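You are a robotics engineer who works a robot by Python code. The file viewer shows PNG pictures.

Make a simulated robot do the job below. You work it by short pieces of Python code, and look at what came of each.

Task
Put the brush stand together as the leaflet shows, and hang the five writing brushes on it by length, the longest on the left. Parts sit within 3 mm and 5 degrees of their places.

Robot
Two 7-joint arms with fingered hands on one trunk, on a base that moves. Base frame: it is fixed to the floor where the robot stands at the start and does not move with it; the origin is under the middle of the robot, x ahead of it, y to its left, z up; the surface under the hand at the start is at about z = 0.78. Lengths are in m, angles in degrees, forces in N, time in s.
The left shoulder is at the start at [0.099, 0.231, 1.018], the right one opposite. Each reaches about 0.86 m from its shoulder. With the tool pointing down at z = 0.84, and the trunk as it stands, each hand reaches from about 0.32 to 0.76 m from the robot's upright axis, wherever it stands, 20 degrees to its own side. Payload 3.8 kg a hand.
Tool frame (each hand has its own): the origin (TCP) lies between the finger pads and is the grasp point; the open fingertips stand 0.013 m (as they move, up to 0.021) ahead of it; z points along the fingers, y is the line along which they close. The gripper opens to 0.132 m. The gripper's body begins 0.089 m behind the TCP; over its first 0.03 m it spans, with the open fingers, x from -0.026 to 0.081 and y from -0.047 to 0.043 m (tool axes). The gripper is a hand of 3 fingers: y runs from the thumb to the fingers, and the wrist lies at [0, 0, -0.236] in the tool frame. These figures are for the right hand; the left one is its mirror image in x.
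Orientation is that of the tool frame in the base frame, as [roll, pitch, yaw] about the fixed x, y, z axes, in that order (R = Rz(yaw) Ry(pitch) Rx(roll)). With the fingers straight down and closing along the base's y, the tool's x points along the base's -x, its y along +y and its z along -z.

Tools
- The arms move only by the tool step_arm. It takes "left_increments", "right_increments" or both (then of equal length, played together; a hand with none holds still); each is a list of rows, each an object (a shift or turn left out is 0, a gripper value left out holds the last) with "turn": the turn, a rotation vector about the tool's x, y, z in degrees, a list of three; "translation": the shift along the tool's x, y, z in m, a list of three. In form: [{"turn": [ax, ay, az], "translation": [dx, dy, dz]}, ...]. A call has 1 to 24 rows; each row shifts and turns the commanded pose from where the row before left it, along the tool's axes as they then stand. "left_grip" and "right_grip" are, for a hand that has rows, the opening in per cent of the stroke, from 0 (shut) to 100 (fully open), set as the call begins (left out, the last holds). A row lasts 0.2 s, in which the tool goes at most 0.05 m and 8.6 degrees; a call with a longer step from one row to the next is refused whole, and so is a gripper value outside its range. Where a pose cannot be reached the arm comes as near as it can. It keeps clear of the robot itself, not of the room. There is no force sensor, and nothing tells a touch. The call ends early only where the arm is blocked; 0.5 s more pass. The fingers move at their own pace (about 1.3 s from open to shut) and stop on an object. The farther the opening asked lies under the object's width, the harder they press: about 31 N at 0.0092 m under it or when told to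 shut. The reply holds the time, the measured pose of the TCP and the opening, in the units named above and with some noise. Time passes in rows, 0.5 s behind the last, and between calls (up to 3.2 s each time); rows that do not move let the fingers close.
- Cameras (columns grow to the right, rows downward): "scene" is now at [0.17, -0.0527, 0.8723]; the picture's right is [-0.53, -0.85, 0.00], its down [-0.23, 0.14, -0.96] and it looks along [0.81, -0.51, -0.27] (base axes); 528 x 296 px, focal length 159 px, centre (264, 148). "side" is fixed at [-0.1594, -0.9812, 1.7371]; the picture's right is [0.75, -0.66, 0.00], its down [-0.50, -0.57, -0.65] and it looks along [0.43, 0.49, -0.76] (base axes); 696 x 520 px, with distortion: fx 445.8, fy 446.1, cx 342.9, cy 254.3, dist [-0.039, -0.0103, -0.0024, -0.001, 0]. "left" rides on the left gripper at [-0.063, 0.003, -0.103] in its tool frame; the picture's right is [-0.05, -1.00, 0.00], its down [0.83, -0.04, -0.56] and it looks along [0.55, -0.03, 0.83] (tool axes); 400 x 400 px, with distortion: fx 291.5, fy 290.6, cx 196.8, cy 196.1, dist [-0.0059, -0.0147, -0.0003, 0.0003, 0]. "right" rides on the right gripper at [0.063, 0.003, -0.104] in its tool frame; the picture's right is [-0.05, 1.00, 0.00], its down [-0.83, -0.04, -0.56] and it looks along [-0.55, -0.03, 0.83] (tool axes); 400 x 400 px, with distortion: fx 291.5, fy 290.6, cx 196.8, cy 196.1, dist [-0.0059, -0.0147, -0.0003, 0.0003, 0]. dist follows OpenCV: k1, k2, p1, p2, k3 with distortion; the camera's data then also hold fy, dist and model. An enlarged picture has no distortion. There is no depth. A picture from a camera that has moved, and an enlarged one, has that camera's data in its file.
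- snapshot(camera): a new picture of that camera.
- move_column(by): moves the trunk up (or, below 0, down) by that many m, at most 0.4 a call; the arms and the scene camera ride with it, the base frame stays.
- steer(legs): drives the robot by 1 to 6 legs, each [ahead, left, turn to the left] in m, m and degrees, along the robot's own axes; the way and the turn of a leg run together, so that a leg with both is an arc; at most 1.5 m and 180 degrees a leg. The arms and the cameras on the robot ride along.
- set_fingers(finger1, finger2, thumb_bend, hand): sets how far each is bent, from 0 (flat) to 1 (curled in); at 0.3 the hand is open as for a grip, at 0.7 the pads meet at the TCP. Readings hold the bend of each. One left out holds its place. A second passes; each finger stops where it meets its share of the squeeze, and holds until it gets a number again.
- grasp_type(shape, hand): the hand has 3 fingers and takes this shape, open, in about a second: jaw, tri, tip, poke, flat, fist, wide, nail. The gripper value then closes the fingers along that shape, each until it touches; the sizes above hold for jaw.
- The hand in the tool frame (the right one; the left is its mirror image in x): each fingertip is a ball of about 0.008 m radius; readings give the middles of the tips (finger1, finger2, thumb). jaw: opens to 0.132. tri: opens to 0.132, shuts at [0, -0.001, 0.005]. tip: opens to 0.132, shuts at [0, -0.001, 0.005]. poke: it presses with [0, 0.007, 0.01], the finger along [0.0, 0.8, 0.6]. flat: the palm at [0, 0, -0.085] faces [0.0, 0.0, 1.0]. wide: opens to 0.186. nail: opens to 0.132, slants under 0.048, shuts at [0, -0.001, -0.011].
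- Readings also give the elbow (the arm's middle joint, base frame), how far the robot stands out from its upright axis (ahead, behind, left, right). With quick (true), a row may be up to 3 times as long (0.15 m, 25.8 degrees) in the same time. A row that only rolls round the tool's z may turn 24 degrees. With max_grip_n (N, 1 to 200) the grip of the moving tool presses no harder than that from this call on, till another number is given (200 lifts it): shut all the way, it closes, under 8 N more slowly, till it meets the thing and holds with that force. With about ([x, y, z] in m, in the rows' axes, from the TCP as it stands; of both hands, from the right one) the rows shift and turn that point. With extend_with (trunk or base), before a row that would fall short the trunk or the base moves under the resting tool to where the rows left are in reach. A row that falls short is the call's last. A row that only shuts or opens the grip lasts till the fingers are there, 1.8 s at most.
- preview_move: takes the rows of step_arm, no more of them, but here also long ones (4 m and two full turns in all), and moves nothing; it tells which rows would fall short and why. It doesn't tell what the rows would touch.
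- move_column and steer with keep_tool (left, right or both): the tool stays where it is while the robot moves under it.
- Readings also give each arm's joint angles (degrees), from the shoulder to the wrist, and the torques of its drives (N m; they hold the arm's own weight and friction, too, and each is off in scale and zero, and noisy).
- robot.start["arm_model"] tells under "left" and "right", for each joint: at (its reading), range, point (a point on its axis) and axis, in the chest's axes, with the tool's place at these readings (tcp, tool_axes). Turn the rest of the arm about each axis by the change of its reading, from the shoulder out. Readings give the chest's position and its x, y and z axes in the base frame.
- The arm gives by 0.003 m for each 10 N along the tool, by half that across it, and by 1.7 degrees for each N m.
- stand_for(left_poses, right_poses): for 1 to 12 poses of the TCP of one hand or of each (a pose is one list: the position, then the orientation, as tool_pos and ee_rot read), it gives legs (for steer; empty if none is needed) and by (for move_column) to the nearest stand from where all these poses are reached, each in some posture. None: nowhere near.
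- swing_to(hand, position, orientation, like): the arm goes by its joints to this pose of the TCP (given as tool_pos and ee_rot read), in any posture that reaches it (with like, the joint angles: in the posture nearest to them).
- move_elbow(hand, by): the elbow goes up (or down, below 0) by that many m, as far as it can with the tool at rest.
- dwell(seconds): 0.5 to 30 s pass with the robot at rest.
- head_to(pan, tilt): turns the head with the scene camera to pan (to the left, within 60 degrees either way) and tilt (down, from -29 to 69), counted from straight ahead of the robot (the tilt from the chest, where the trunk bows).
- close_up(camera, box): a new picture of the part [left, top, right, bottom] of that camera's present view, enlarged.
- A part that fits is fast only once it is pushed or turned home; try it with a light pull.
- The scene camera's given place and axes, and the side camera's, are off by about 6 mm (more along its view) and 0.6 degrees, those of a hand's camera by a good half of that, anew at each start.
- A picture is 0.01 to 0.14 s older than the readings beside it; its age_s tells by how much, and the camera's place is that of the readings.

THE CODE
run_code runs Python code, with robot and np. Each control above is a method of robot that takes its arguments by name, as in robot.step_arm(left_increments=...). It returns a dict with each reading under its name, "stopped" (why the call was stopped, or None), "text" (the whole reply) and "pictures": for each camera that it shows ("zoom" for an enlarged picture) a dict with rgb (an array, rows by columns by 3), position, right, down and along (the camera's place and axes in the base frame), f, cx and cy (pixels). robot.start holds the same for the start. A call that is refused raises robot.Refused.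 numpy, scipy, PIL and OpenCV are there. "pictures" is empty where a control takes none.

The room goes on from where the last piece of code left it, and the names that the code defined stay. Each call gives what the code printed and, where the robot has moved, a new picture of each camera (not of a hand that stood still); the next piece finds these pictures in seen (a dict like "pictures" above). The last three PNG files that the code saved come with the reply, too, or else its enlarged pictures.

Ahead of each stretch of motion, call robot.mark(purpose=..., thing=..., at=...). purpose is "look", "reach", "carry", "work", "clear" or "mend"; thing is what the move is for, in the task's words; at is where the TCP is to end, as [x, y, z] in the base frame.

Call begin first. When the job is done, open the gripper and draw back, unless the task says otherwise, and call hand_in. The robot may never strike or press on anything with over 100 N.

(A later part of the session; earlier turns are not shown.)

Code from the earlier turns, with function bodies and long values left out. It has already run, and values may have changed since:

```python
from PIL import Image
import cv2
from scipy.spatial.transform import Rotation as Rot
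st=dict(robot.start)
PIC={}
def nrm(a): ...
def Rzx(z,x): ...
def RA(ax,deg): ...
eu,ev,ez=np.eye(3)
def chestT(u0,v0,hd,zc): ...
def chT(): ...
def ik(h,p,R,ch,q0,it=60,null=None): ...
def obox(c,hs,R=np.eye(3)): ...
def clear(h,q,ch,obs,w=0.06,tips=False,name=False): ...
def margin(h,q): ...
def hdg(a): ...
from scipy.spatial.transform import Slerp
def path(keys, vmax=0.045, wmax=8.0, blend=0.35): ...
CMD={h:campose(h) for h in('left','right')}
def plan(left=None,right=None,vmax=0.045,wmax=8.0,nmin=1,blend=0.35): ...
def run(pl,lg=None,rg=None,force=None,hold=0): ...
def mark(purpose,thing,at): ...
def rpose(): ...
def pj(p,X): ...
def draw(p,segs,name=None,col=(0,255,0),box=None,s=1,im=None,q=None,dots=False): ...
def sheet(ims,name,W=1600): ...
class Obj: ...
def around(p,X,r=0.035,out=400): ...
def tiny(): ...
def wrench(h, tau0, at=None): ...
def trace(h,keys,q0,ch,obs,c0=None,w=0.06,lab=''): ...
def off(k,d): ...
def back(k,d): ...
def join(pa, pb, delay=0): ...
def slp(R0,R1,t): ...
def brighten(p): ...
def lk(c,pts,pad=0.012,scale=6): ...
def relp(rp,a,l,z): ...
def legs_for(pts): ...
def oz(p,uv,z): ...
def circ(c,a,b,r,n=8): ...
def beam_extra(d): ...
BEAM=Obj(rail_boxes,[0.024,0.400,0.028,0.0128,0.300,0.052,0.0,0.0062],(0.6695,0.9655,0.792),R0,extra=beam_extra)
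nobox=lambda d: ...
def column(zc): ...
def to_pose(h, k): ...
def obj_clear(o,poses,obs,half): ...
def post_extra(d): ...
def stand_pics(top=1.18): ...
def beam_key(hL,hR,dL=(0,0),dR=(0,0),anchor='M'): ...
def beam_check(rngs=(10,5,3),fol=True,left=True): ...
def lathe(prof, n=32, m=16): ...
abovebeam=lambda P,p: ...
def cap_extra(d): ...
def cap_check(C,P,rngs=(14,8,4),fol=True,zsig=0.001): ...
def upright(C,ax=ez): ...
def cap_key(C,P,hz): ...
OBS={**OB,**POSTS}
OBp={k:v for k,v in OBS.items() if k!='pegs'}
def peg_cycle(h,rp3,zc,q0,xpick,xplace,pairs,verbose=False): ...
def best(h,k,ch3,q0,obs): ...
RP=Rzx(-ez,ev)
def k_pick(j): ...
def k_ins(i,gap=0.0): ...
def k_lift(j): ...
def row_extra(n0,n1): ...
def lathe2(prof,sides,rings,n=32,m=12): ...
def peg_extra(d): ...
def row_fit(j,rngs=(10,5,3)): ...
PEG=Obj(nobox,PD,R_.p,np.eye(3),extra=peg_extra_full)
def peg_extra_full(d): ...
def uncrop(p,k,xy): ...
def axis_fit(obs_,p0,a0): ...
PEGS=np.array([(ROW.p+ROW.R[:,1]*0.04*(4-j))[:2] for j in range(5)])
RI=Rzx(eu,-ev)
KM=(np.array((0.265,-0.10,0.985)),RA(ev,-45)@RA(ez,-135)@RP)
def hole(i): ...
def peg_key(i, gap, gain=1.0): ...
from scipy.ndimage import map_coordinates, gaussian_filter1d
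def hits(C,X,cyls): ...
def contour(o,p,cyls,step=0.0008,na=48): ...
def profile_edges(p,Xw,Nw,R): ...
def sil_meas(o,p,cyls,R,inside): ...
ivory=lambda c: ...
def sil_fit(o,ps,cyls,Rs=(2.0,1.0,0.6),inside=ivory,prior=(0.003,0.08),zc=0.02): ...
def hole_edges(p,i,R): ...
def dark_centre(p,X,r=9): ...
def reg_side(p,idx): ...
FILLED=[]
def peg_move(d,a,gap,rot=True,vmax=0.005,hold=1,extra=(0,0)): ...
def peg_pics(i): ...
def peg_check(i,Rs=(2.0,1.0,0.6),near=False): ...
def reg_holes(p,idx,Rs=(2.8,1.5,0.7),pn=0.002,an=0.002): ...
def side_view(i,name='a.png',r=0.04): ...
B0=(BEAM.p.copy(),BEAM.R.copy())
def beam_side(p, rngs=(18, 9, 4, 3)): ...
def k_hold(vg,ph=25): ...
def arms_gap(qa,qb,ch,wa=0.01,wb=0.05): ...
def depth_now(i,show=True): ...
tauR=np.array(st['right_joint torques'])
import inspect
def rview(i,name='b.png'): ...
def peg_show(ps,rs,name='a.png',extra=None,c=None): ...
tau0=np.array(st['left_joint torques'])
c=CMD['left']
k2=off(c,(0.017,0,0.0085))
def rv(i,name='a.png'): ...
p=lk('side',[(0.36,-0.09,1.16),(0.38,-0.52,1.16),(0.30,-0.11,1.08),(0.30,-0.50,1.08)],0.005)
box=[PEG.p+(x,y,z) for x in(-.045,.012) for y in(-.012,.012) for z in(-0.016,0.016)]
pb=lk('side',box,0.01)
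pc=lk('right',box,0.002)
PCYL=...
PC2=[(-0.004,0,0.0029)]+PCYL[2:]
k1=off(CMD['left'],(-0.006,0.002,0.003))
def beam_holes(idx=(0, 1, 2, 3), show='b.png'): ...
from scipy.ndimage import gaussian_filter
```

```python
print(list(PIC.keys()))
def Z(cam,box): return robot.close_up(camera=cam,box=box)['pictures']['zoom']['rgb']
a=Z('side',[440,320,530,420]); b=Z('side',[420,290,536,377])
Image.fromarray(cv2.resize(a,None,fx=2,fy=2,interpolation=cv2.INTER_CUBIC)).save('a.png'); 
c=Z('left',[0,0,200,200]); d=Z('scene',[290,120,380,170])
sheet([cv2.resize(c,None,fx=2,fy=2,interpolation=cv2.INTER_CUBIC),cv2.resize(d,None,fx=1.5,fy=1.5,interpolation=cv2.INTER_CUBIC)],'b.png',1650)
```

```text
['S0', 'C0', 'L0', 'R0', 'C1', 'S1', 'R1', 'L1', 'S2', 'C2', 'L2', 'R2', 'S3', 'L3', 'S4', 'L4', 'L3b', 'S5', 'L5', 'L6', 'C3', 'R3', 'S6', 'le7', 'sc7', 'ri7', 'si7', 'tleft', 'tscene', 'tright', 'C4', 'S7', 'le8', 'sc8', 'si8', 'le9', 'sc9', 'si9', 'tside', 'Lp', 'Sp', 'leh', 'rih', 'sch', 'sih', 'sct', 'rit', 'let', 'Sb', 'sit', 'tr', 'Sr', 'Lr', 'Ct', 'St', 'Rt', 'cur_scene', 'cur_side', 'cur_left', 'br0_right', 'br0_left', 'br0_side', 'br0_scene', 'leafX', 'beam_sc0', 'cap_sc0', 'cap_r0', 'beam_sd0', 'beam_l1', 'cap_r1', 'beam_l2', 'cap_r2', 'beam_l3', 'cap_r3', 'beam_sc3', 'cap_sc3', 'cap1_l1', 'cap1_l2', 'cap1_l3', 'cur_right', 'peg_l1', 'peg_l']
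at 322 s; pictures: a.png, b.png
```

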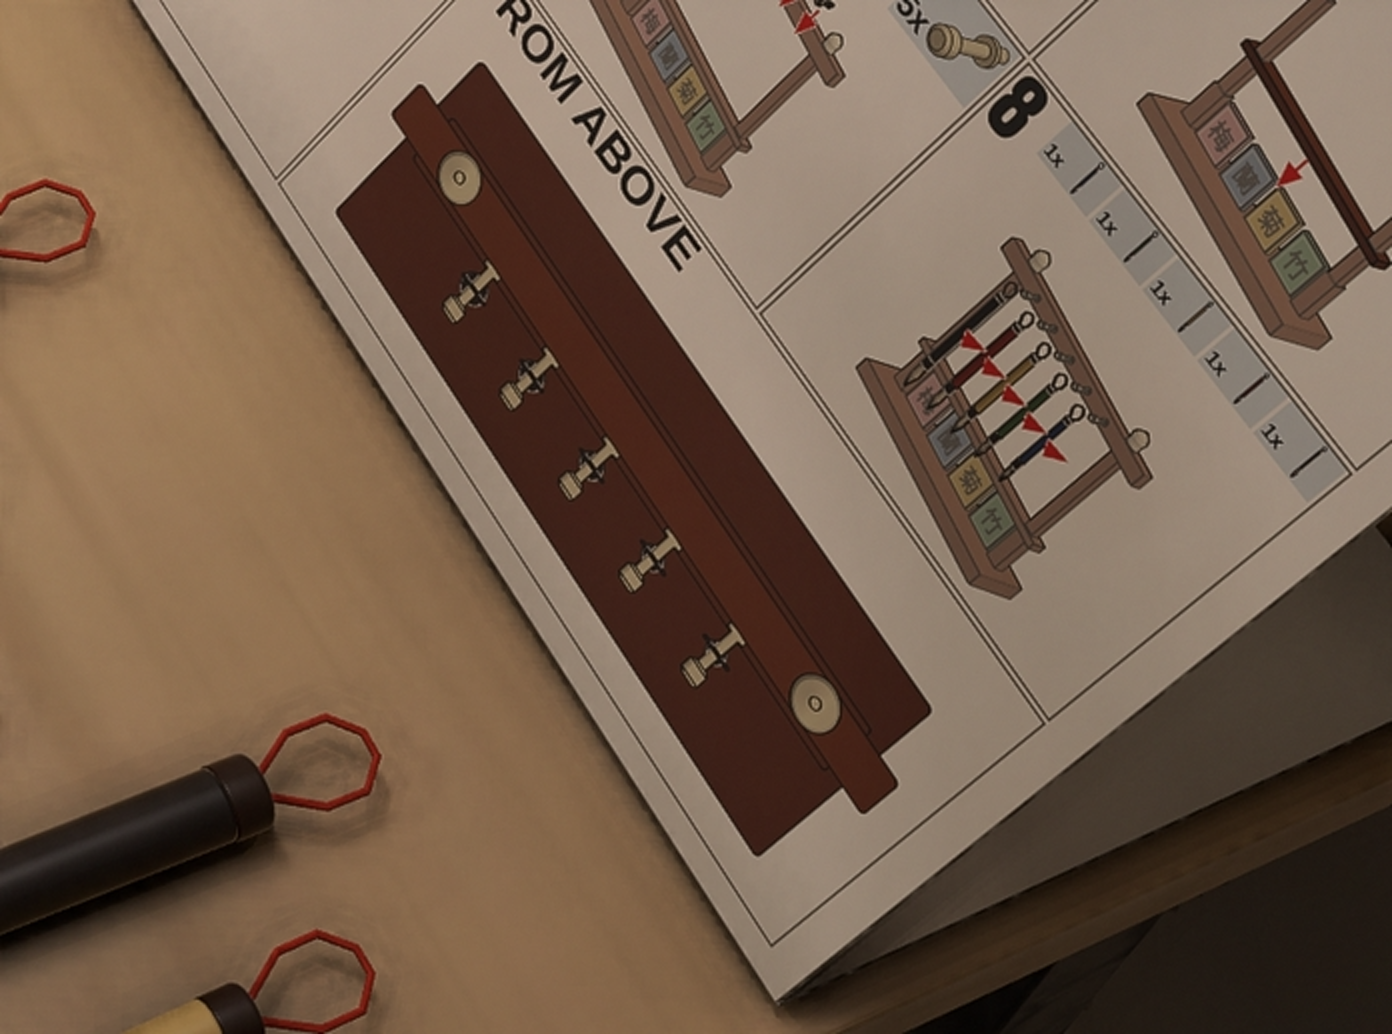

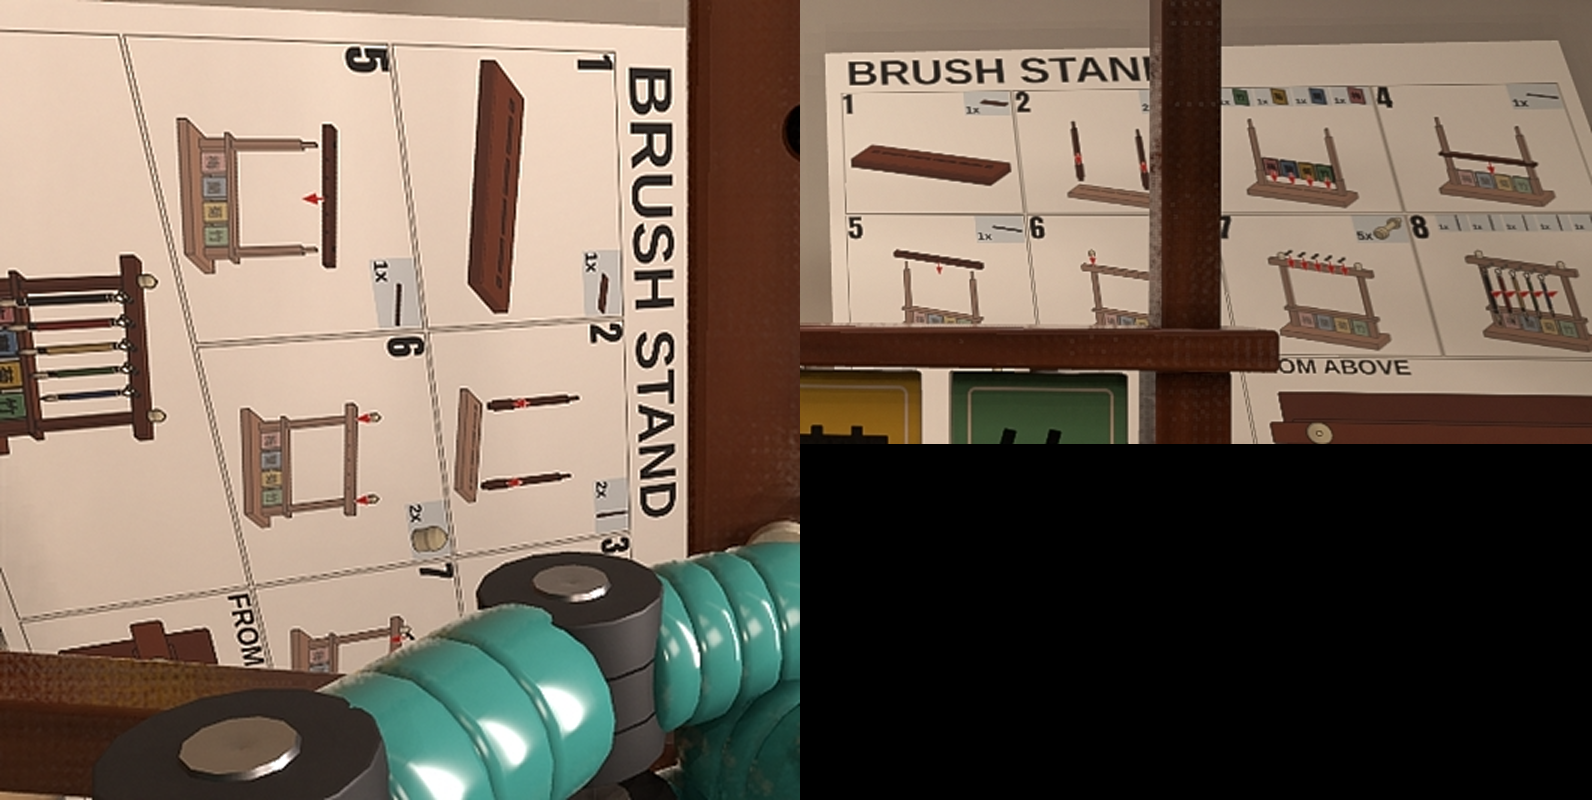

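```python
box=[hole(4)+(x,y,z) for x in(-.05,.004) for y in(-.012,.012) for z in(-0.016,0.016)]
pb=lk('side',box,0.01); pc=lk('right',box+[hole(4)+(0.024,-0.1,z) for z in(-0.016,0.016)],0.004); pa=lk('left',box+[hole(3)+(0,0.01,z) for z in(-0.016,0.016)],0.003)
PEG.p=hole(4)-(0.007,0,0); PEG.R=Rzx(nrm(np.array([-1,0,-0.02])),ev)
PC2=[(-0.004,0,0.0029),(0,0.0028,0.006),(0.0028,0.0290,0.003),(0.0305,0.0370,0.0062)]
M=sil_fit(PEG,[pb,pc],PC2,Rs=(3,2,1,0.6))
peg_show([pb,pc],(0.036,0.036))
print(PEG.p,np.degrees(PEG.R[:,2]),hole(4),np.degrees(-BEAM.R[:,0]))
bb=Obj(BEAM.boxes,BEAM.dims,BEAM.p,BEAM.R.copy(),extra=BEAM.extra)
bb.fit([pc],rngs=(25,12,6,3),prior=(0.004,0.03),sil=True,mode='mix'); print(np.degrees(-bb.R[:,0]))
Image.fromarray(bb.show(brighten(pc),col=(0,255,255),s=0.8)).save('b.png')
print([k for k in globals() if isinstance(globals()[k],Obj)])
```

```text
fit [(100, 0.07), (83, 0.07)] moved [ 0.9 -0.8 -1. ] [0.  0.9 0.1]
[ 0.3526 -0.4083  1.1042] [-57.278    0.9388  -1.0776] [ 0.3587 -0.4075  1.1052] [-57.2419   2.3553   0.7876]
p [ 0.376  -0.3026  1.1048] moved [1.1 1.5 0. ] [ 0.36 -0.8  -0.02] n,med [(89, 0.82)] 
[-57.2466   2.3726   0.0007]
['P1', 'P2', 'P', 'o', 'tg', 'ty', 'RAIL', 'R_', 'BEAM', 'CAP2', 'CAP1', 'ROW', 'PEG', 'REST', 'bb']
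at 322 s; pictures: a.png, b.png
```

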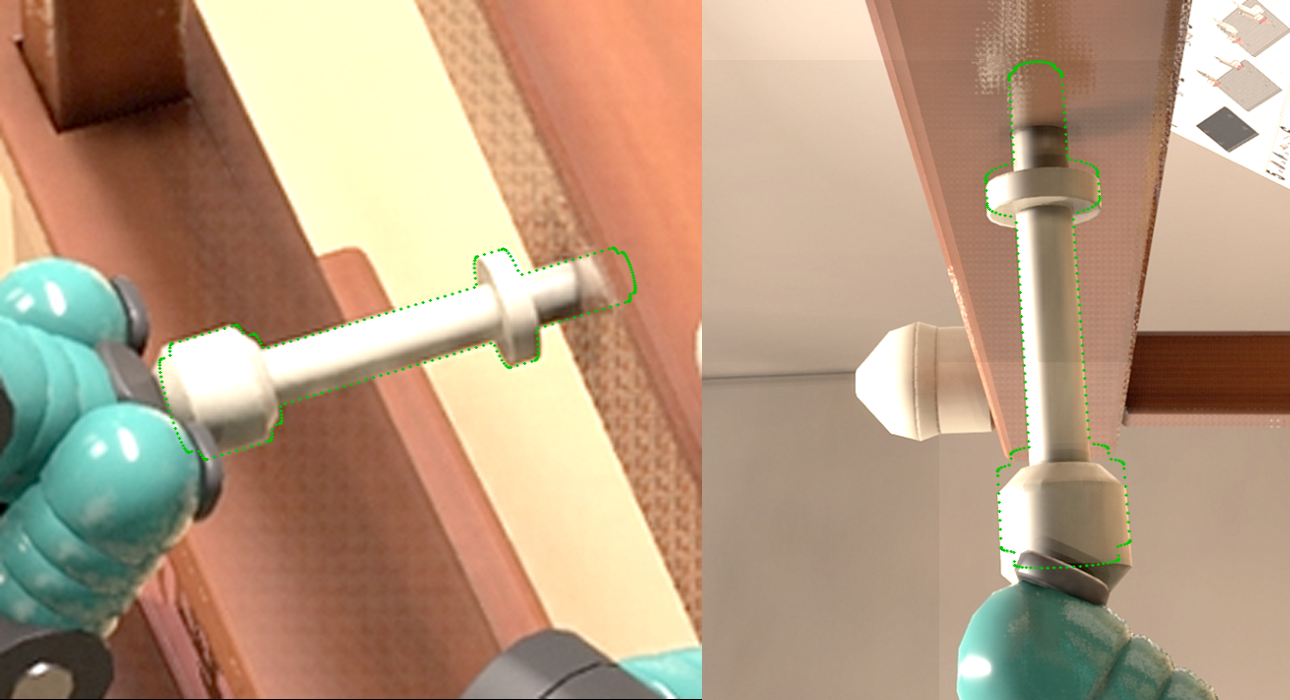

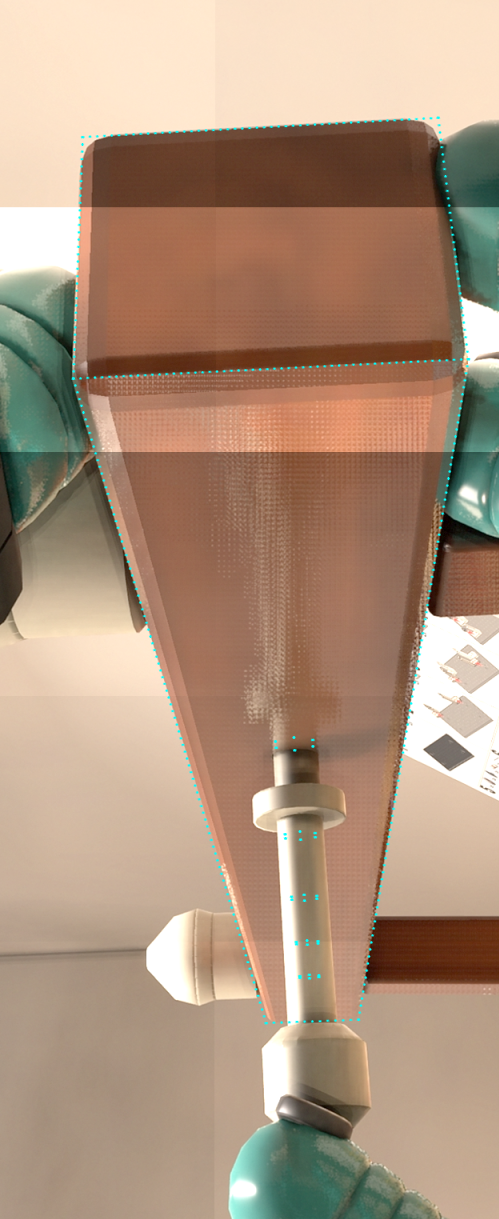

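```python
k1=off(CMD['left'],(0.001,0.0015,0.0016))
mark('work','peg',k1[0])
run(plan(left=k1,vmax=0.0008),hold=1)
print(wrench('left',tau0),wrench('right',tauR),st['left_fingertips'])
def peg_tilt(i,gap0=0.006,cams=('side','right')):
    beam_holes([j for j in range(5) if j!=i and j not in FILLED],show=None)
    box=[hole(i)+(x,y,z) for x in(-.05,.004) for y in(-.012,.012) for z in(-0.016,0.016)]
    ps=[lk(c,box,0.01 if c=='side' else 0.003) for c in cams]
    PEG.p=hole(i)-BEAM.R[:,0]*gap0; PEG.R=Rzx(-BEAM.R[:,0],BEAM.R[:,1])
    sil_fit(PEG,ps,PC2,Rs=(4,3,2,1,0.6)); peg_show(ps,(0.036,0.036))
    print('collar-hole',((PEG.p-hole(i))@BEAM.R*1000).round(1),'tilt (v,z)',np.degrees(PEG.R[:,2]@BEAM.R)[1:].round(1))
peg_tilt(4); tiny()
```

```text
left at [ 0.3045 -0.4049  1.1094] err [-1.2  0.5  1.3] [ 0.05  0.22 -0.22] w 0.0 q [143  35 -85 106  26 -98 -80] elb [ 0.089 -0.108  1.158]
(array([-5.4, -0.2, -0.6]), array([-0.03, -0.07, -0.01])) (array([ 1.4, -1.2, -3.1]), array([0.07, 0.03, 0.04])) [[-0.0128, 0.0001, 0.0018], [0.012, -0.0011, 0.0025], [0.0001, 0.0024, -0.0012]]
beam back 5.3 mm, yaw -2.9, score 200
  fit [(106, 0.05), (79, 0.06)] moved [ 0.5 -0.9 -0.9] [-0.  -0.5 -0.2]
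collar-hole [-5.4 -0.9 -0.9] tilt (v,z) [-0.5 -0.2]
at 323 s; pictures: scene, side, a.png, z.png
```

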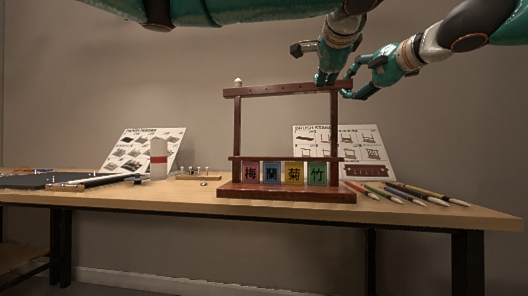

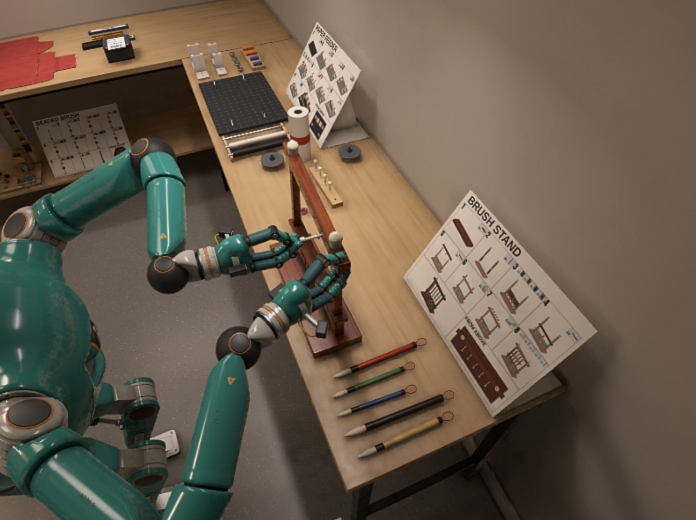

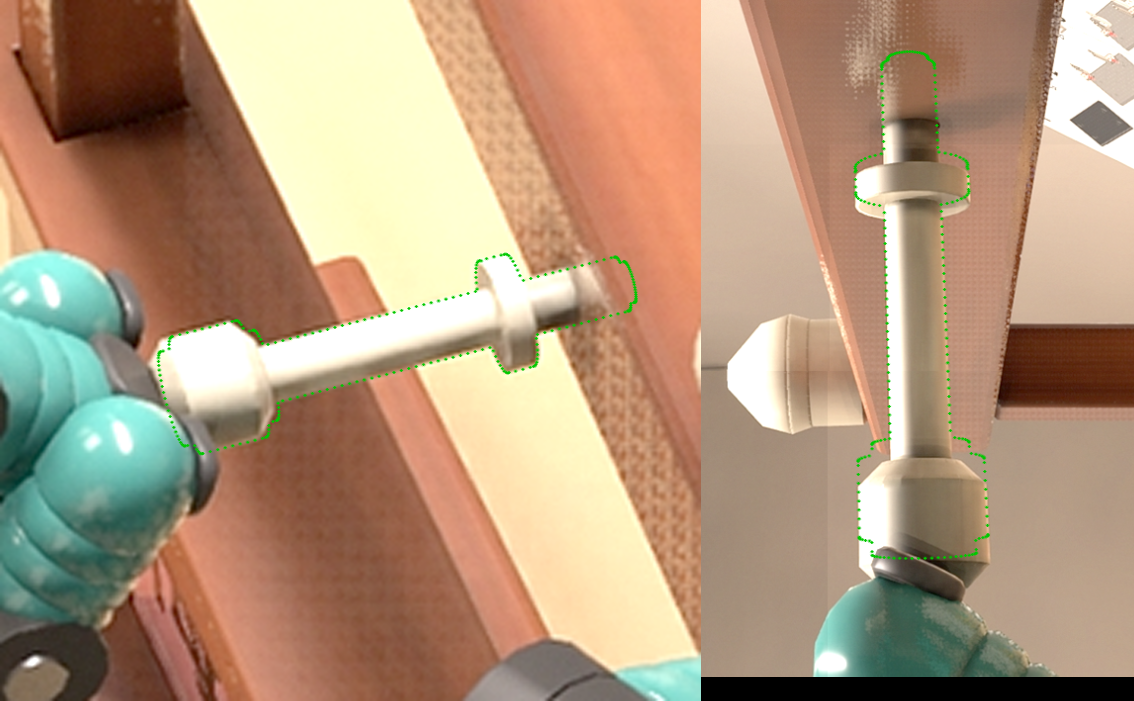

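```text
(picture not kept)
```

```python
k1=off(CMD['left'],(0.005,0.001,0.0004))
mark('work','peg',k1[0])
run(plan(left=k1,vmax=0.002),hold=1)
print(wrench('left',tau0),wrench('right',tauR),st['left_fingertips'])
peg_tilt(4); tiny()
```

```text
left at [ 0.3066 -0.4044  1.1111] err [-4.   0.1  2.6] [ 0.04  0.16 -0.38] w 0.0 q [143  35 -85 105  26 -98 -80] elb [ 0.091 -0.105  1.158]
(array([-10.8,   0.7,  -1.1]), array([-0.05, -0.3 , -0.18])) (array([ 6.1, -0.2, -3.2]), array([0.05, 0.04, 0.06])) [[-0.0128, 0.0001, 0.0018], [0.012, -0.0011, 0.0025], [0.0001, 0.0024, -0.0012]]
beam back 6.5 mm, yaw -2.8, score 199
  fit [(108, 0.05), (82, 0.02)] moved [ 1.3 -1.2 -0.5] [0.1 0.7 0.8]
collar-hole [-4.7 -1.2 -0.5] tilt (v,z) [0.7 0.8]
at 325 s; pictures: scene, side, a.png, z.png
```

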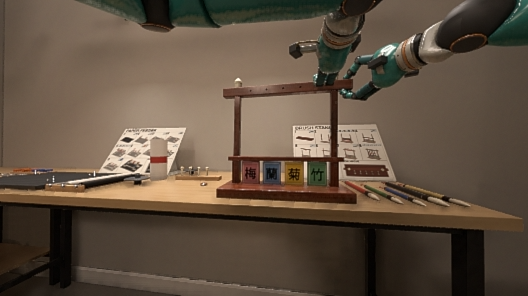

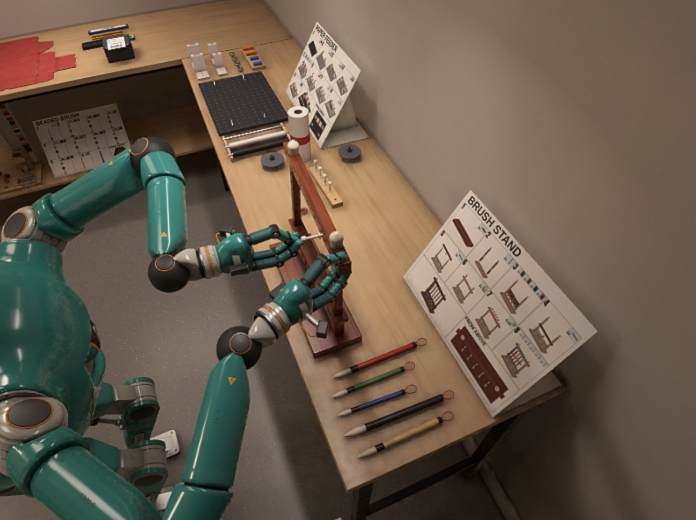

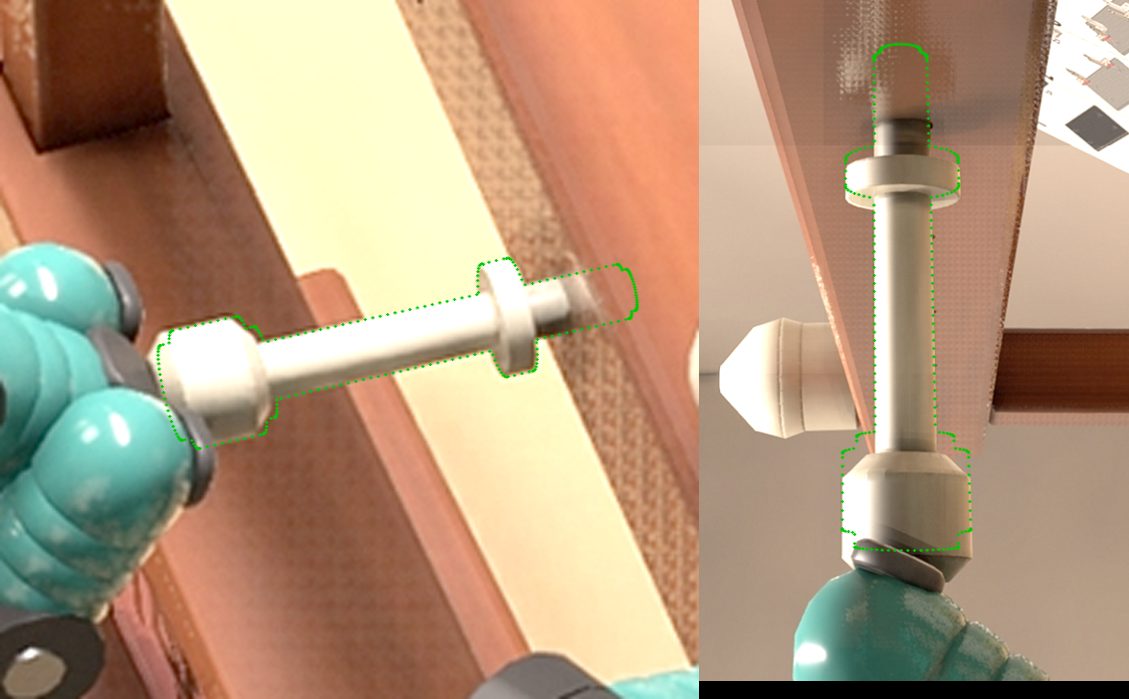

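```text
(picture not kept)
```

```python
k1=off(CMD['left'],(0.004,0.0,-0.0012))
mark('work','peg',k1[0])
run(plan(left=k1,vmax=0.002),hold=1)
print(wrench('left',tau0),wrench('right',tauR),st['left_fingertips'])
peg_tilt(4,0.004); tiny()
```

```text
left at [ 0.3107 -0.404   1.1097] err [-4.   0.4  2.3] [ 0.    0.15 -0.18] w 0.0 q [143  35 -85 104  25 -97 -80] elb [ 0.089 -0.109  1.154]
(array([-9.9,  1.2, -0.1]), array([-0.04,  0.05, -0.34])) (array([ 8.4,  1.8, -2.4]), array([-0.03,  0.22, -0.11])) [[-0.0128, 0.0001, 0.0018], [0.012, -0.0011, 0.0025], [0.0001, 0.0024, -0.0012]]
beam back 6.5 mm, yaw -2.7, score 207
  fit [(100, 0.06), (66, 0.04)] moved [-0.1 -0.9 -0.6] [ 0.1  1.5 -0.7]
collar-hole [-4.  -0.9 -0.6] tilt (v,z) [ 1.5 -0.7]
at 325 s; pictures: scene, left, side, a.png, z.png
```

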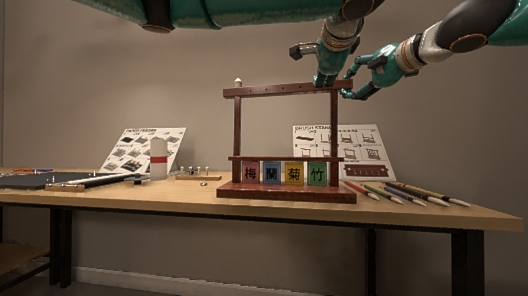

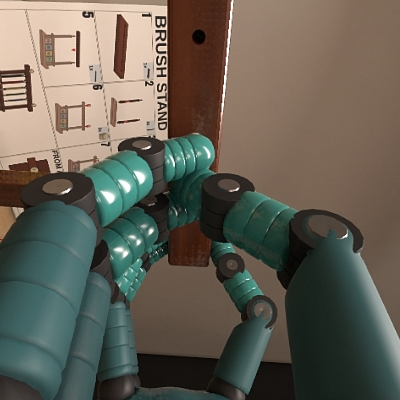

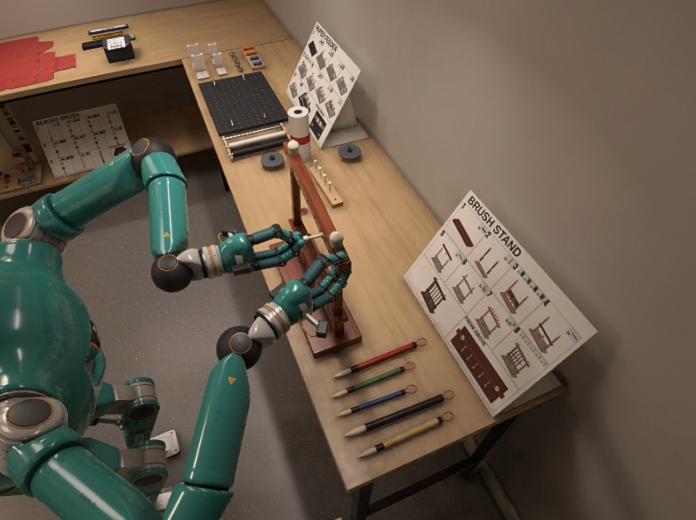

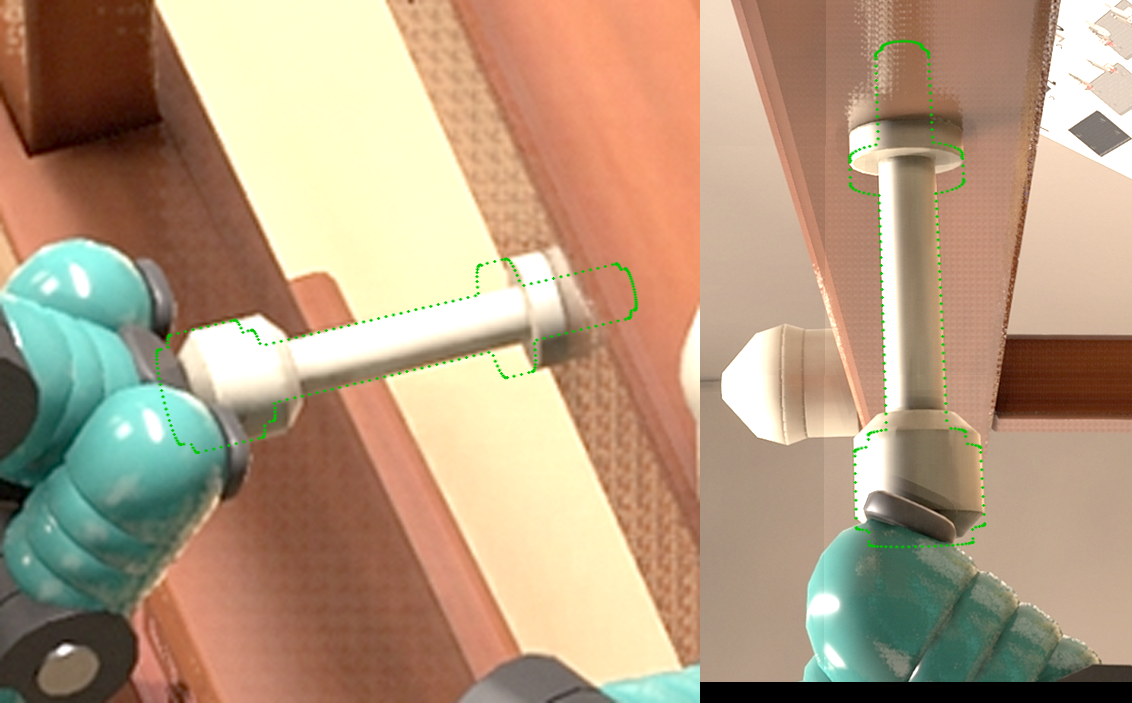

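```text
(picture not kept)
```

```python
k1=off(CMD['left'],(0.002,-0.001,0.0))
mark('work','peg',k1[0])
run(plan(left=k1,vmax=0.002),hold=1)
print(wrench('left',tau0),wrench('right',tauR),st['left_fingertips'])
peg_tilt(4,0.0003); rview(4); tiny()
```

```text
left at [ 0.3115 -0.4063  1.1106] err [-5.1 -0.9  3.2] [ 0.01  0.14 -0.28] w 0.0 q [143  35 -85 104  25 -97 -81] elb [ 0.088 -0.108  1.152]
(array([-12.6,   1.6,  -0.5]), array([-0.02, -0.13, -0.3 ])) (array([ 6.6, -0.6, -3.4]), array([ 0.11, -0.08, -0.03])) [[-0.0128, 0.0001, 0.0018], [0.012, -0.0011, 0.0025], [0.0001, 0.0024, -0.0012]]
beam back 7.0 mm, yaw -2.7, score 196
  fit [(76, 0.05), (83, 0.04)] moved [-1.2 -1.6 -0.8] [-0.  -0.  -0.6]
collar-hole [-1.4 -1.7 -0.8] tilt (v,z) [-0.  -0.6]
at 326 s; pictures: scene, side, a.png, b.png, z.png
```

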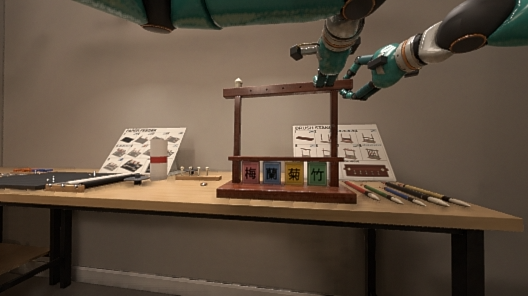

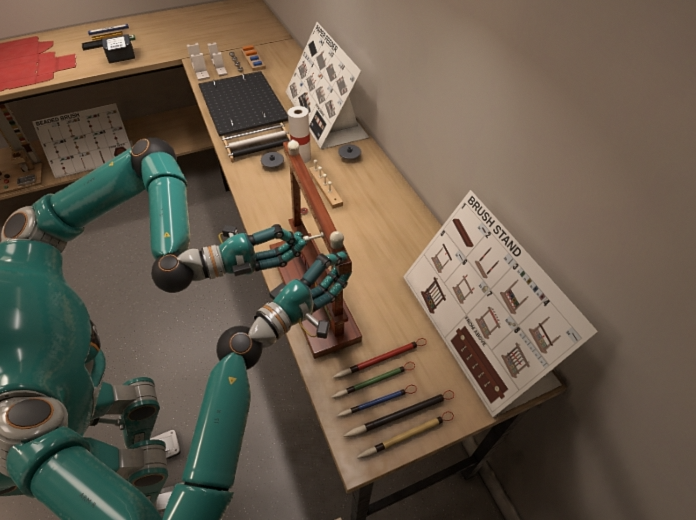

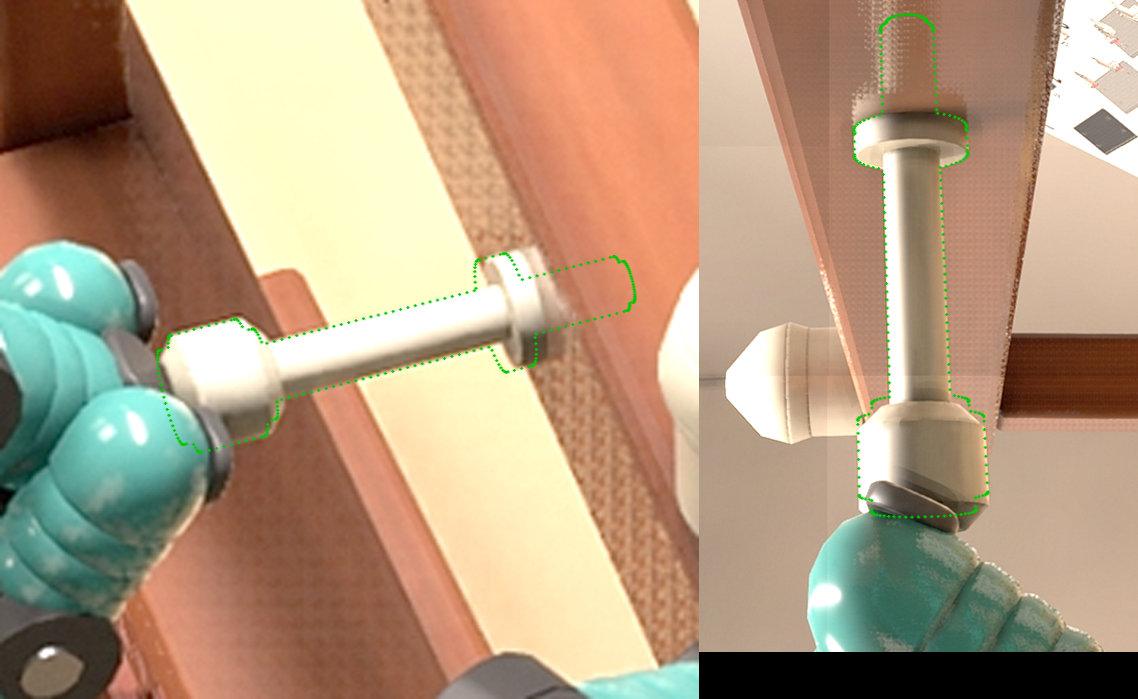

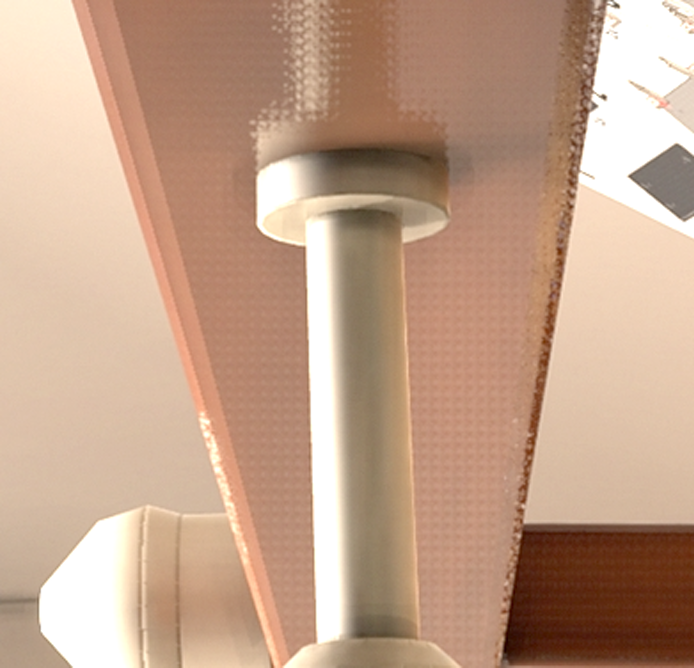

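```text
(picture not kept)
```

```python
FILLED.append(4)
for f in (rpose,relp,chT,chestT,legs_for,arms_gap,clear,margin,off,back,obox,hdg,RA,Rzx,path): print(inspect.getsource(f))
print(RP,RI,KM,[ (k,globals().get(k)) for k in('A','Bs','kL')])
print([o[0] if isinstance(o,(tuple,list)) else o for o in OBS][:40]); print(type(OBS),len(OBS),len(OBp))
```

```text
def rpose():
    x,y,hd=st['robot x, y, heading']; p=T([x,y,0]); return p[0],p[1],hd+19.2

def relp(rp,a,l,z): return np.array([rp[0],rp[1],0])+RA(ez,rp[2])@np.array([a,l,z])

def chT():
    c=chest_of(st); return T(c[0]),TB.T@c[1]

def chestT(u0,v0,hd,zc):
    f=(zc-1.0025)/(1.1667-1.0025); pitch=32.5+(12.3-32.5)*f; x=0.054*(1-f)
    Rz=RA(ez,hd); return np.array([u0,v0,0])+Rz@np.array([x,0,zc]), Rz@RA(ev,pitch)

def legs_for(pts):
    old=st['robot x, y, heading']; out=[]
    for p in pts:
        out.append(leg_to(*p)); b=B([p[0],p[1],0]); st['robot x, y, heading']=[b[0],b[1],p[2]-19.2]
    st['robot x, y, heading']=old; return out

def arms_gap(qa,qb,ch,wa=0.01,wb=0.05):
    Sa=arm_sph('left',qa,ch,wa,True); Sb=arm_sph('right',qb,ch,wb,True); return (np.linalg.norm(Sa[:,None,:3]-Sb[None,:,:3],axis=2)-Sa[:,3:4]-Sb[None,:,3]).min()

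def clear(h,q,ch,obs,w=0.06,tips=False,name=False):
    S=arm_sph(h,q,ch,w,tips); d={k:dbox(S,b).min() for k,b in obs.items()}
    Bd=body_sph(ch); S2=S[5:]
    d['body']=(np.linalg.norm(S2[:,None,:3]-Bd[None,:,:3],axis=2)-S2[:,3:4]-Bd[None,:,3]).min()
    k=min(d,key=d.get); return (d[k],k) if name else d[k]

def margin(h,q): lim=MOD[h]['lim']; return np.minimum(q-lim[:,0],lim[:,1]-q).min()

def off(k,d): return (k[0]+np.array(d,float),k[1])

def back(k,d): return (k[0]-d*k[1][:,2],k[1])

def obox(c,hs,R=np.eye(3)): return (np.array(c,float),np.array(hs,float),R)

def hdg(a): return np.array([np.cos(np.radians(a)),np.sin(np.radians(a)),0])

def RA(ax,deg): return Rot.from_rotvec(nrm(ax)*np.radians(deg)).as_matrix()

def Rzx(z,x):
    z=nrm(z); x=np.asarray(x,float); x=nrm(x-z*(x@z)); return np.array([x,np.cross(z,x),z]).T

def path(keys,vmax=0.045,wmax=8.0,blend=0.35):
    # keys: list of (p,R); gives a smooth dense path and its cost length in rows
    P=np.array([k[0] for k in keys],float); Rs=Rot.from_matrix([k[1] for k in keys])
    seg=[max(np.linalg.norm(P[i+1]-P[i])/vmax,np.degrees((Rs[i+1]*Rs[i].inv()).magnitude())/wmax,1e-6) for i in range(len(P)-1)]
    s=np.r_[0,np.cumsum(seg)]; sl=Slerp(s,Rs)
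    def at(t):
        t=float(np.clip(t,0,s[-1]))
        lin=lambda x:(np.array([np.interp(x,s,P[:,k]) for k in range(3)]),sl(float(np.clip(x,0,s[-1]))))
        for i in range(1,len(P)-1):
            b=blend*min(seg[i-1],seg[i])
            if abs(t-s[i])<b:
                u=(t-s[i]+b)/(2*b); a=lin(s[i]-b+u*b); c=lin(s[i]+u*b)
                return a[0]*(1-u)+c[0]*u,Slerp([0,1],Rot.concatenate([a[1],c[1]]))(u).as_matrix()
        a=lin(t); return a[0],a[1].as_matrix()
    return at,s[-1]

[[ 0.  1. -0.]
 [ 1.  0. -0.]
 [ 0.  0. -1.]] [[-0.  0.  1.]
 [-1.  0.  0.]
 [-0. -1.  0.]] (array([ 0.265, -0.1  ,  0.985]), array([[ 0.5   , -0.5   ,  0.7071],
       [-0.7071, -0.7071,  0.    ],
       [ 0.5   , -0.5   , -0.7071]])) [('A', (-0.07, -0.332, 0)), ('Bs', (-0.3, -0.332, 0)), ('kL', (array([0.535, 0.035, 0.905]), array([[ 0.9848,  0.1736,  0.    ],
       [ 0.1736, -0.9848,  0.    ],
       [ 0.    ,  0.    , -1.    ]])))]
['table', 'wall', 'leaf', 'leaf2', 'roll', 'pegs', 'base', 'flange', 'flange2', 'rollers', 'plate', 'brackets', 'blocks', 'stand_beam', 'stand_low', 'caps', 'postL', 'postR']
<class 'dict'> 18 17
at 326 s; pictures: none, as the robot has not moved
```

```python
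qL=np.array(st['left_joint angles'],float); qR=np.array(st['right_joint angles'],float); ch=chT(); print(rpose(),ch[0],chestT(-0.309,-0.331,0,ch[0][2])[0],OBS['roll'],OBS['leaf2'])
def RPk(psi): return RA(ez,psi)@Rzx(-ez,-ev)
def holeB(i): return B0[0]+B0[1]@np.array([-0.012,0.052*(2-i),0])
RK=Rzx(hdg(25),hdg(-65))
for (j,i,psi) in((3,3,0),(2,2,0),(1,1,30),(0,0,65)):
  for vb in(-0.332,holeB(i)[1]+0.077):
    chB=chestT(-0.305,vb,0,ch[0][2]); chA=chestT(-0.07,vb,0,ch[0][2]); print('--- peg',j,'hole',i,'robot v',round(vb,3))
    kp=(np.r_[PEGS[j],0.87],RPk(psi)); kB=off(kp,(-0.235,0,0)); kI=(holeB(i)-(0.06,0,-0.003),RI); kM=(np.array([0.28,(kB[0][1]+kI[0][1])/2+0.03,1.01]),slp(RI,RPk(psi),0.5) if False else Slerp([0,1],Rot.from_matrix([RI,RPk(psi)]))(0.5).as_matrix())
    q0=ik('left',*kI,chB,qL,it=60)[0]
    q1=trace('left',[kM,kB],q0,chB,OBS,c0=kI,w=0.022,lab='out')
    q2=trace('left',[off(kp,(0,0,-0.035))],q1,chA,OBp,c0=kp,w=0.022,lab='pick')
    q3=trace('left',[kM,kI,off(kI,(0.025,0,0))],q1,chB,OBp,c0=kB,w=0.01,lab='in')
    for ph,o in((25,0.06),(30,0.045),(35,0.04)):
        k=k_hold(holeB(i)[1]-o,ph); q4,e=ik('right',*k,chB,qR,it=60); print('   hold',ph,o,q4.round(),'gap %d'%(arms_gap(q3,q4,chB,0.022,0.03)*1000),'margin %d'%margin('right',q4))
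```

```text
(np.float64(-0.3093698353327366), np.float64(-0.33095006418823286), -0.40000000000000213) [-0.2568 -0.3301  1.0168] [-0.2597 -0.331   1.0168] (array([0.519, 0.258, 0.87 ]), array([0.031, 0.031, 0.091]), array([[1., 0., 0.],
       [0., 1., 0.],
       [0., 0., 1.]])) (array([0.6695, 0.4835, 0.917 ]), array([0.1516, 0.2135, 0.003 ]), array([[ 0.4915,  0.    , -0.8709],
       [ 0.    ,  1.    ,  0.    ],
       [ 0.8709,  0.    ,  0.4915]]))
--- peg 3 hole 3 robot v -0.332
out left 13 rows q [ 122   76  -85   71  103  -91 -158] elb [0.02 0.12 1.09] min clear 69 stand_beam @6 end 108 margin 13 jump 10 err 0.0
pick left 1 rows q [ 119   76  -86   73  102  -87 -158] elb [0.26 0.12 1.08] min clear 93 table @0 end 93 margin 14 jump 4 err 0.0
in left 14 rows q [141  43 -88 111  22 -95 -78] elb [ 0.09 -0.06  1.16] min clear 71 caps @13 end 71 margin 16 jump 11 err 0.0
   hold 25 0.06 [ 101.   69.  -47.  117.   21.  -49. -111.] gap 34 margin 27
   hold 30 0.045 [ 101.   69.  -48.  115.   24.  -42. -113.] gap 27 margin 29
   hold 35 0.04 [ 102.   71.  -49.  113.   29.  -34. -116.] gap 24 margin 31
--- peg 3 hole 3 robot v -0.279
out left 13 rows q [ 120   72  -79   75  100  -93 -150] elb [0.03 0.16 1.08] min clear 69 stand_beam @6 end 108 margin 15 jump 9 err 0.0
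pick left 1 rows q [ 116   72  -80   76   99  -89 -150] elb [0.27 0.16 1.07] min clear 93 table @0 end 93 margin 22 jump 4 err 0.0
in left 14 rows q [142  34 -88 102  23 -96 -79] elb [ 0.09 -0.06  1.15] min clear 71 caps @13 end 71 margin 15 jump 10 err 0.0
   hold 25 0.06 [  97.   78.  -46.  118.   25.  -40. -111.] gap 34 margin 26
   hold 30 0.045 [  98.   78.  -47.  115.   28.  -34. -113.] gap 27 margin 28
   hold 35 0.04 [  99.   80.  -50.  113.   33.  -26. -117.] gap 24 margin 31
--- peg 2 hole 2 robot v -0.332
out left 13 rows q [ 124   78  -91   67  105  -90 -165] elb [0.01 0.13 1.1 ] min clear 73 stand_beam @5 end 128 margin 7 jump 10 err 0.1
pick left 1 rows q [ 121   78  -92   69  105  -86 -164] elb [0.25 0.13 1.09] min clear 62 roll @0 end 62 margin 7 jump 4 err 0.0
in left 14 rows q [141  52 -89 119  21 -93 -78] elb [ 0.07 -0.01  1.16] min clear 72 caps @13 end 72 margin 11 jump 11 err 0.0
   hold 25 0.06 [ 104.   60.  -49.  115.   18.  -55. -111.] gap 35 margin 29
   hold 30 0.045 [ 104.   60.  -50.  113.   21.  -49. -113.] gap 27 margin 31
   hold 35 0.04 [ 104.   62.  -50.  111.   25.  -41. -116.] gap 24 margin 33
--- peg 2 hole 2 robot v -0.227
out left 13 rows q [ 120   72  -79   76  100  -94 -148] elb [0.04 0.21 1.08] min clear 73 stand_beam @5 end 128 margin 15 jump 8 err 0.0
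pick left 1 rows q [ 116   71  -79   78   99  -89 -148] elb [0.27 0.21 1.07] min clear 62 roll @0 end 62 margin 24 jump 4 err 0.0
in left 14 rows q [142  34 -88 102  23 -96 -79] elb [ 0.09 -0.01  1.15] min clear 72 caps @13 end 72 margin 15 jump 9 err 0.0
   hold 25 0.06 [  97.   78.  -46.  118.   25.  -40. -111.] gap 35 margin 26
   hold 30 0.045 [  98.   78.  -47.  115.   28.  -34. -113.] gap 27 margin 28
   hold 35 0.04 [  99.   80.  -50.  113.   33.  -26. -117.] gap 24 margin 31
--- peg 1 hole 1 robot v -0.332
out left 14 rows q [ 123   80  -91   62  105  -90 -141] elb [0.   0.13 1.1 ] min clear 83 stand_beam @4 end 128 margin 12 jump 11 err 0.0
pick left 1 rows q [ 120   80  -92   64  105  -86 -141] elb [0.24 0.14 1.08] min clear 31 roll @0 end 31 margin 29 jump 4 err 0.0
in left 14 rows q [139  62 -89 124  20 -89 -79] elb [0.05 0.04 1.15] min clear 72 caps @13 end 72 margin 12 jump 13 err 0.1
   hold 25 0.06 [ 108.   51.  -52.  111.   14.  -60. -111.] gap 35 margin 33
   hold 30 0.045 [ 108.   51.  -52.  109.   17.  -54. -113.] gap 27 margin 34
   hold 35 0.04 [ 107.   53.  -52.  108.   21.  -46. -115.] gap 24 margin 36
--- peg 1 hole 1 robot v -0.175
out left 14 rows q [ 115   70  -70   77   96  -97 -116] elb [0.04 0.26 1.07] min clear 83 stand_beam @4 end 128 margin 13 jump 7 err 0.0
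pick left 1 rows q [ 112   70  -71   79   95  -93 -115] elb [0.28 0.26 1.05] min clear 31 roll @0 end 31 margin 21 jump 3 err 0.0
in left 14 rows q [142  34 -87 102  22 -96 -79] elb [0.09 0.04 1.15] min clear 72 caps @13 end 72 margin 13 jump 9 err 0.0
   hold 25 0.06 [  97.   78.  -46.  118.   25.  -40. -111.] gap 35 margin 26
   hold 30 0.045 [  98.   78.  -47.  115.   28.  -34. -113.] gap 27 margin 28
   hold 35 0.04 [  99.   80.  -50.  113.   33.  -26. -117.] gap 24 margin 31
--- peg 0 hole 0 robot v -0.332
out left 15 rows q [ 122   80  -90   56  105  -91 -113] elb [0.   0.14 1.09] min clear 91 stand_beam @3 end 109 margin 9 jump 11 err 0.1
pick left 1 rows q [ 118   80  -91   58  106  -87 -113] elb [0.24 0.14 1.08] min clear 21 roll @0 end 21 margin 28 jump 4 err 0.0
in left 16 rows q [137  72 -89 129  18 -84 -80] elb [0.03 0.09 1.15] min clear 72 caps @15 end 72 margin 9 jump 13 err 0.1
   hold 25 0.06 [ 111.   43.  -54.  105.   11.  -63. -111.] gap 35 margin 38
   hold 30 0.045 [ 111.   43.  -54.  104.   14.  -57. -112.] gap 28 margin 40
   hold 35 0.04 [ 110.   45.  -54.  103.   17.  -49. -114.] gap 25 margin 41
--- peg 0 hole 0 robot v -0.123
out left 15 rows q [ 108   67  -58   78   90 -103  -79] elb [0.05 0.3  1.04] min clear 91 stand_beam @3 end 109 margin 5 jump 6 err 0.0
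pick left 1 rows q [105  67 -58  79  89 -99 -78] elb [0.28 0.31 1.02] min clear 21 roll @0 end 21 margin 15 jump 3 err 0.0
in left 16 rows q [141  34 -87 102  22 -96 -80] elb [0.09 0.1  1.15] min clear 72 caps @15 end 72 margin 5 jump 7 err 0.0
   hold 25 0.06 [  97.   78.  -46.  118.   25.  -40. -111.] gap 35 margin 26
   hold 30 0.045 [  98.   78.  -47.  115.   28.  -34. -113.] gap 28 margin 28
   hold 35 0.04 [  99.   80.  -50.  113.   33.  -26. -117.] gap 25 margin 31
at 326 s; pictures: none, as the robot has not moved
```

```python
def slerp(R0,R1,t): return Slerp([0,1],Rot.from_matrix([R0,R1]))(t).as_matrix()
PSI={3:0,2:0,1:35,0:65}
def leave(j,go=True,relax=0.004):
    rp=rpose(); ch=chT(); du=-0.07-rp[0]
    kp=(np.r_[PEGS[j],0.872],RPk(PSI[j])); kB=off(kp,(-du,0,0)); k1=off(CMD['left'],(-0.022,0,0)); r1=off(CMD['right'],(relax,0,0))
    kM=(np.array([0.265,(kB[0][1]+k1[0][1])/2+0.02,1.01]),slerp(k1[1],kB[1],0.5)); k2=(k1[0]+(-0.015,0.04,-0.005),k1[1])
    r2=back(r1,0.055); r3=(np.array([0.27,-0.615,1.09]),RK); rm=(np.array([0.275,(r2[0][1]+r3[0][1])/2,1.10]),RK)
    rk=[r2,r3] if r2[0][1]<-0.5 else [back(r1,0.085),rm,r3]
    qL=np.array(st['left_joint angles'],float); qR=np.array(st['right_joint angles'],float)
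    q1=trace('left',[k2,kM,kB],qL,ch,OBS,c0=k1,w=0.022); q2=trace('right',rk[1:],ik('right',*rk[0],ch,qR,it=40)[0],ch,OBS,c0=rk[0],w=0.06)
    for t in(0.25,0.5,0.75,1):
        c2=(ch[0]+(du*t,0,0),ch[1]); print('  walk',t,[(int(x[0]*1000),x[1]) for x in(clear('left',q1,c2,OBS,0.022,tips=True,name=True),clear('right',q2,c2,OBS,0.06,tips=True,name=True))])
    if not go: return
    mark('clear','peg',k1[0]); run(plan(left=k1,right=r1,vmax=0.01))
    mark('reach','peg',kB[0]); run(join(plan(left=[k2,kM,kB]),plan(right=rk,vmax=0.035),delay=3),lg=0.022,rg=0.06)
leave(3,go=False)
```

```text
left 14 rows q [ 120   77  -80   72  101  -93 -157] elb [0.02 0.13 1.08] min clear 73 postL @8 end 109 margin 12 jump 10 err 0.0
 right 3 rows q [ 84 121 -51 130 -25 -16 -44] elb [-0.2  -0.86  1.14] min clear 117 stand_beam @0 end 176 margin 14 jump 30 err 0.0
  walk 0.25 [(79, 'table'), (100, 'stand_beam')]
  walk 0.5 [(73, 'pegs'), (96, 'stand_beam')]
  walk 0.75 [(27, 'pegs'), (116, 'stand_beam')]
  walk 1 [(22, 'pegs'), (117, 'stand_beam')]
at 326 s; pictures: none, as the robot has not moved
```

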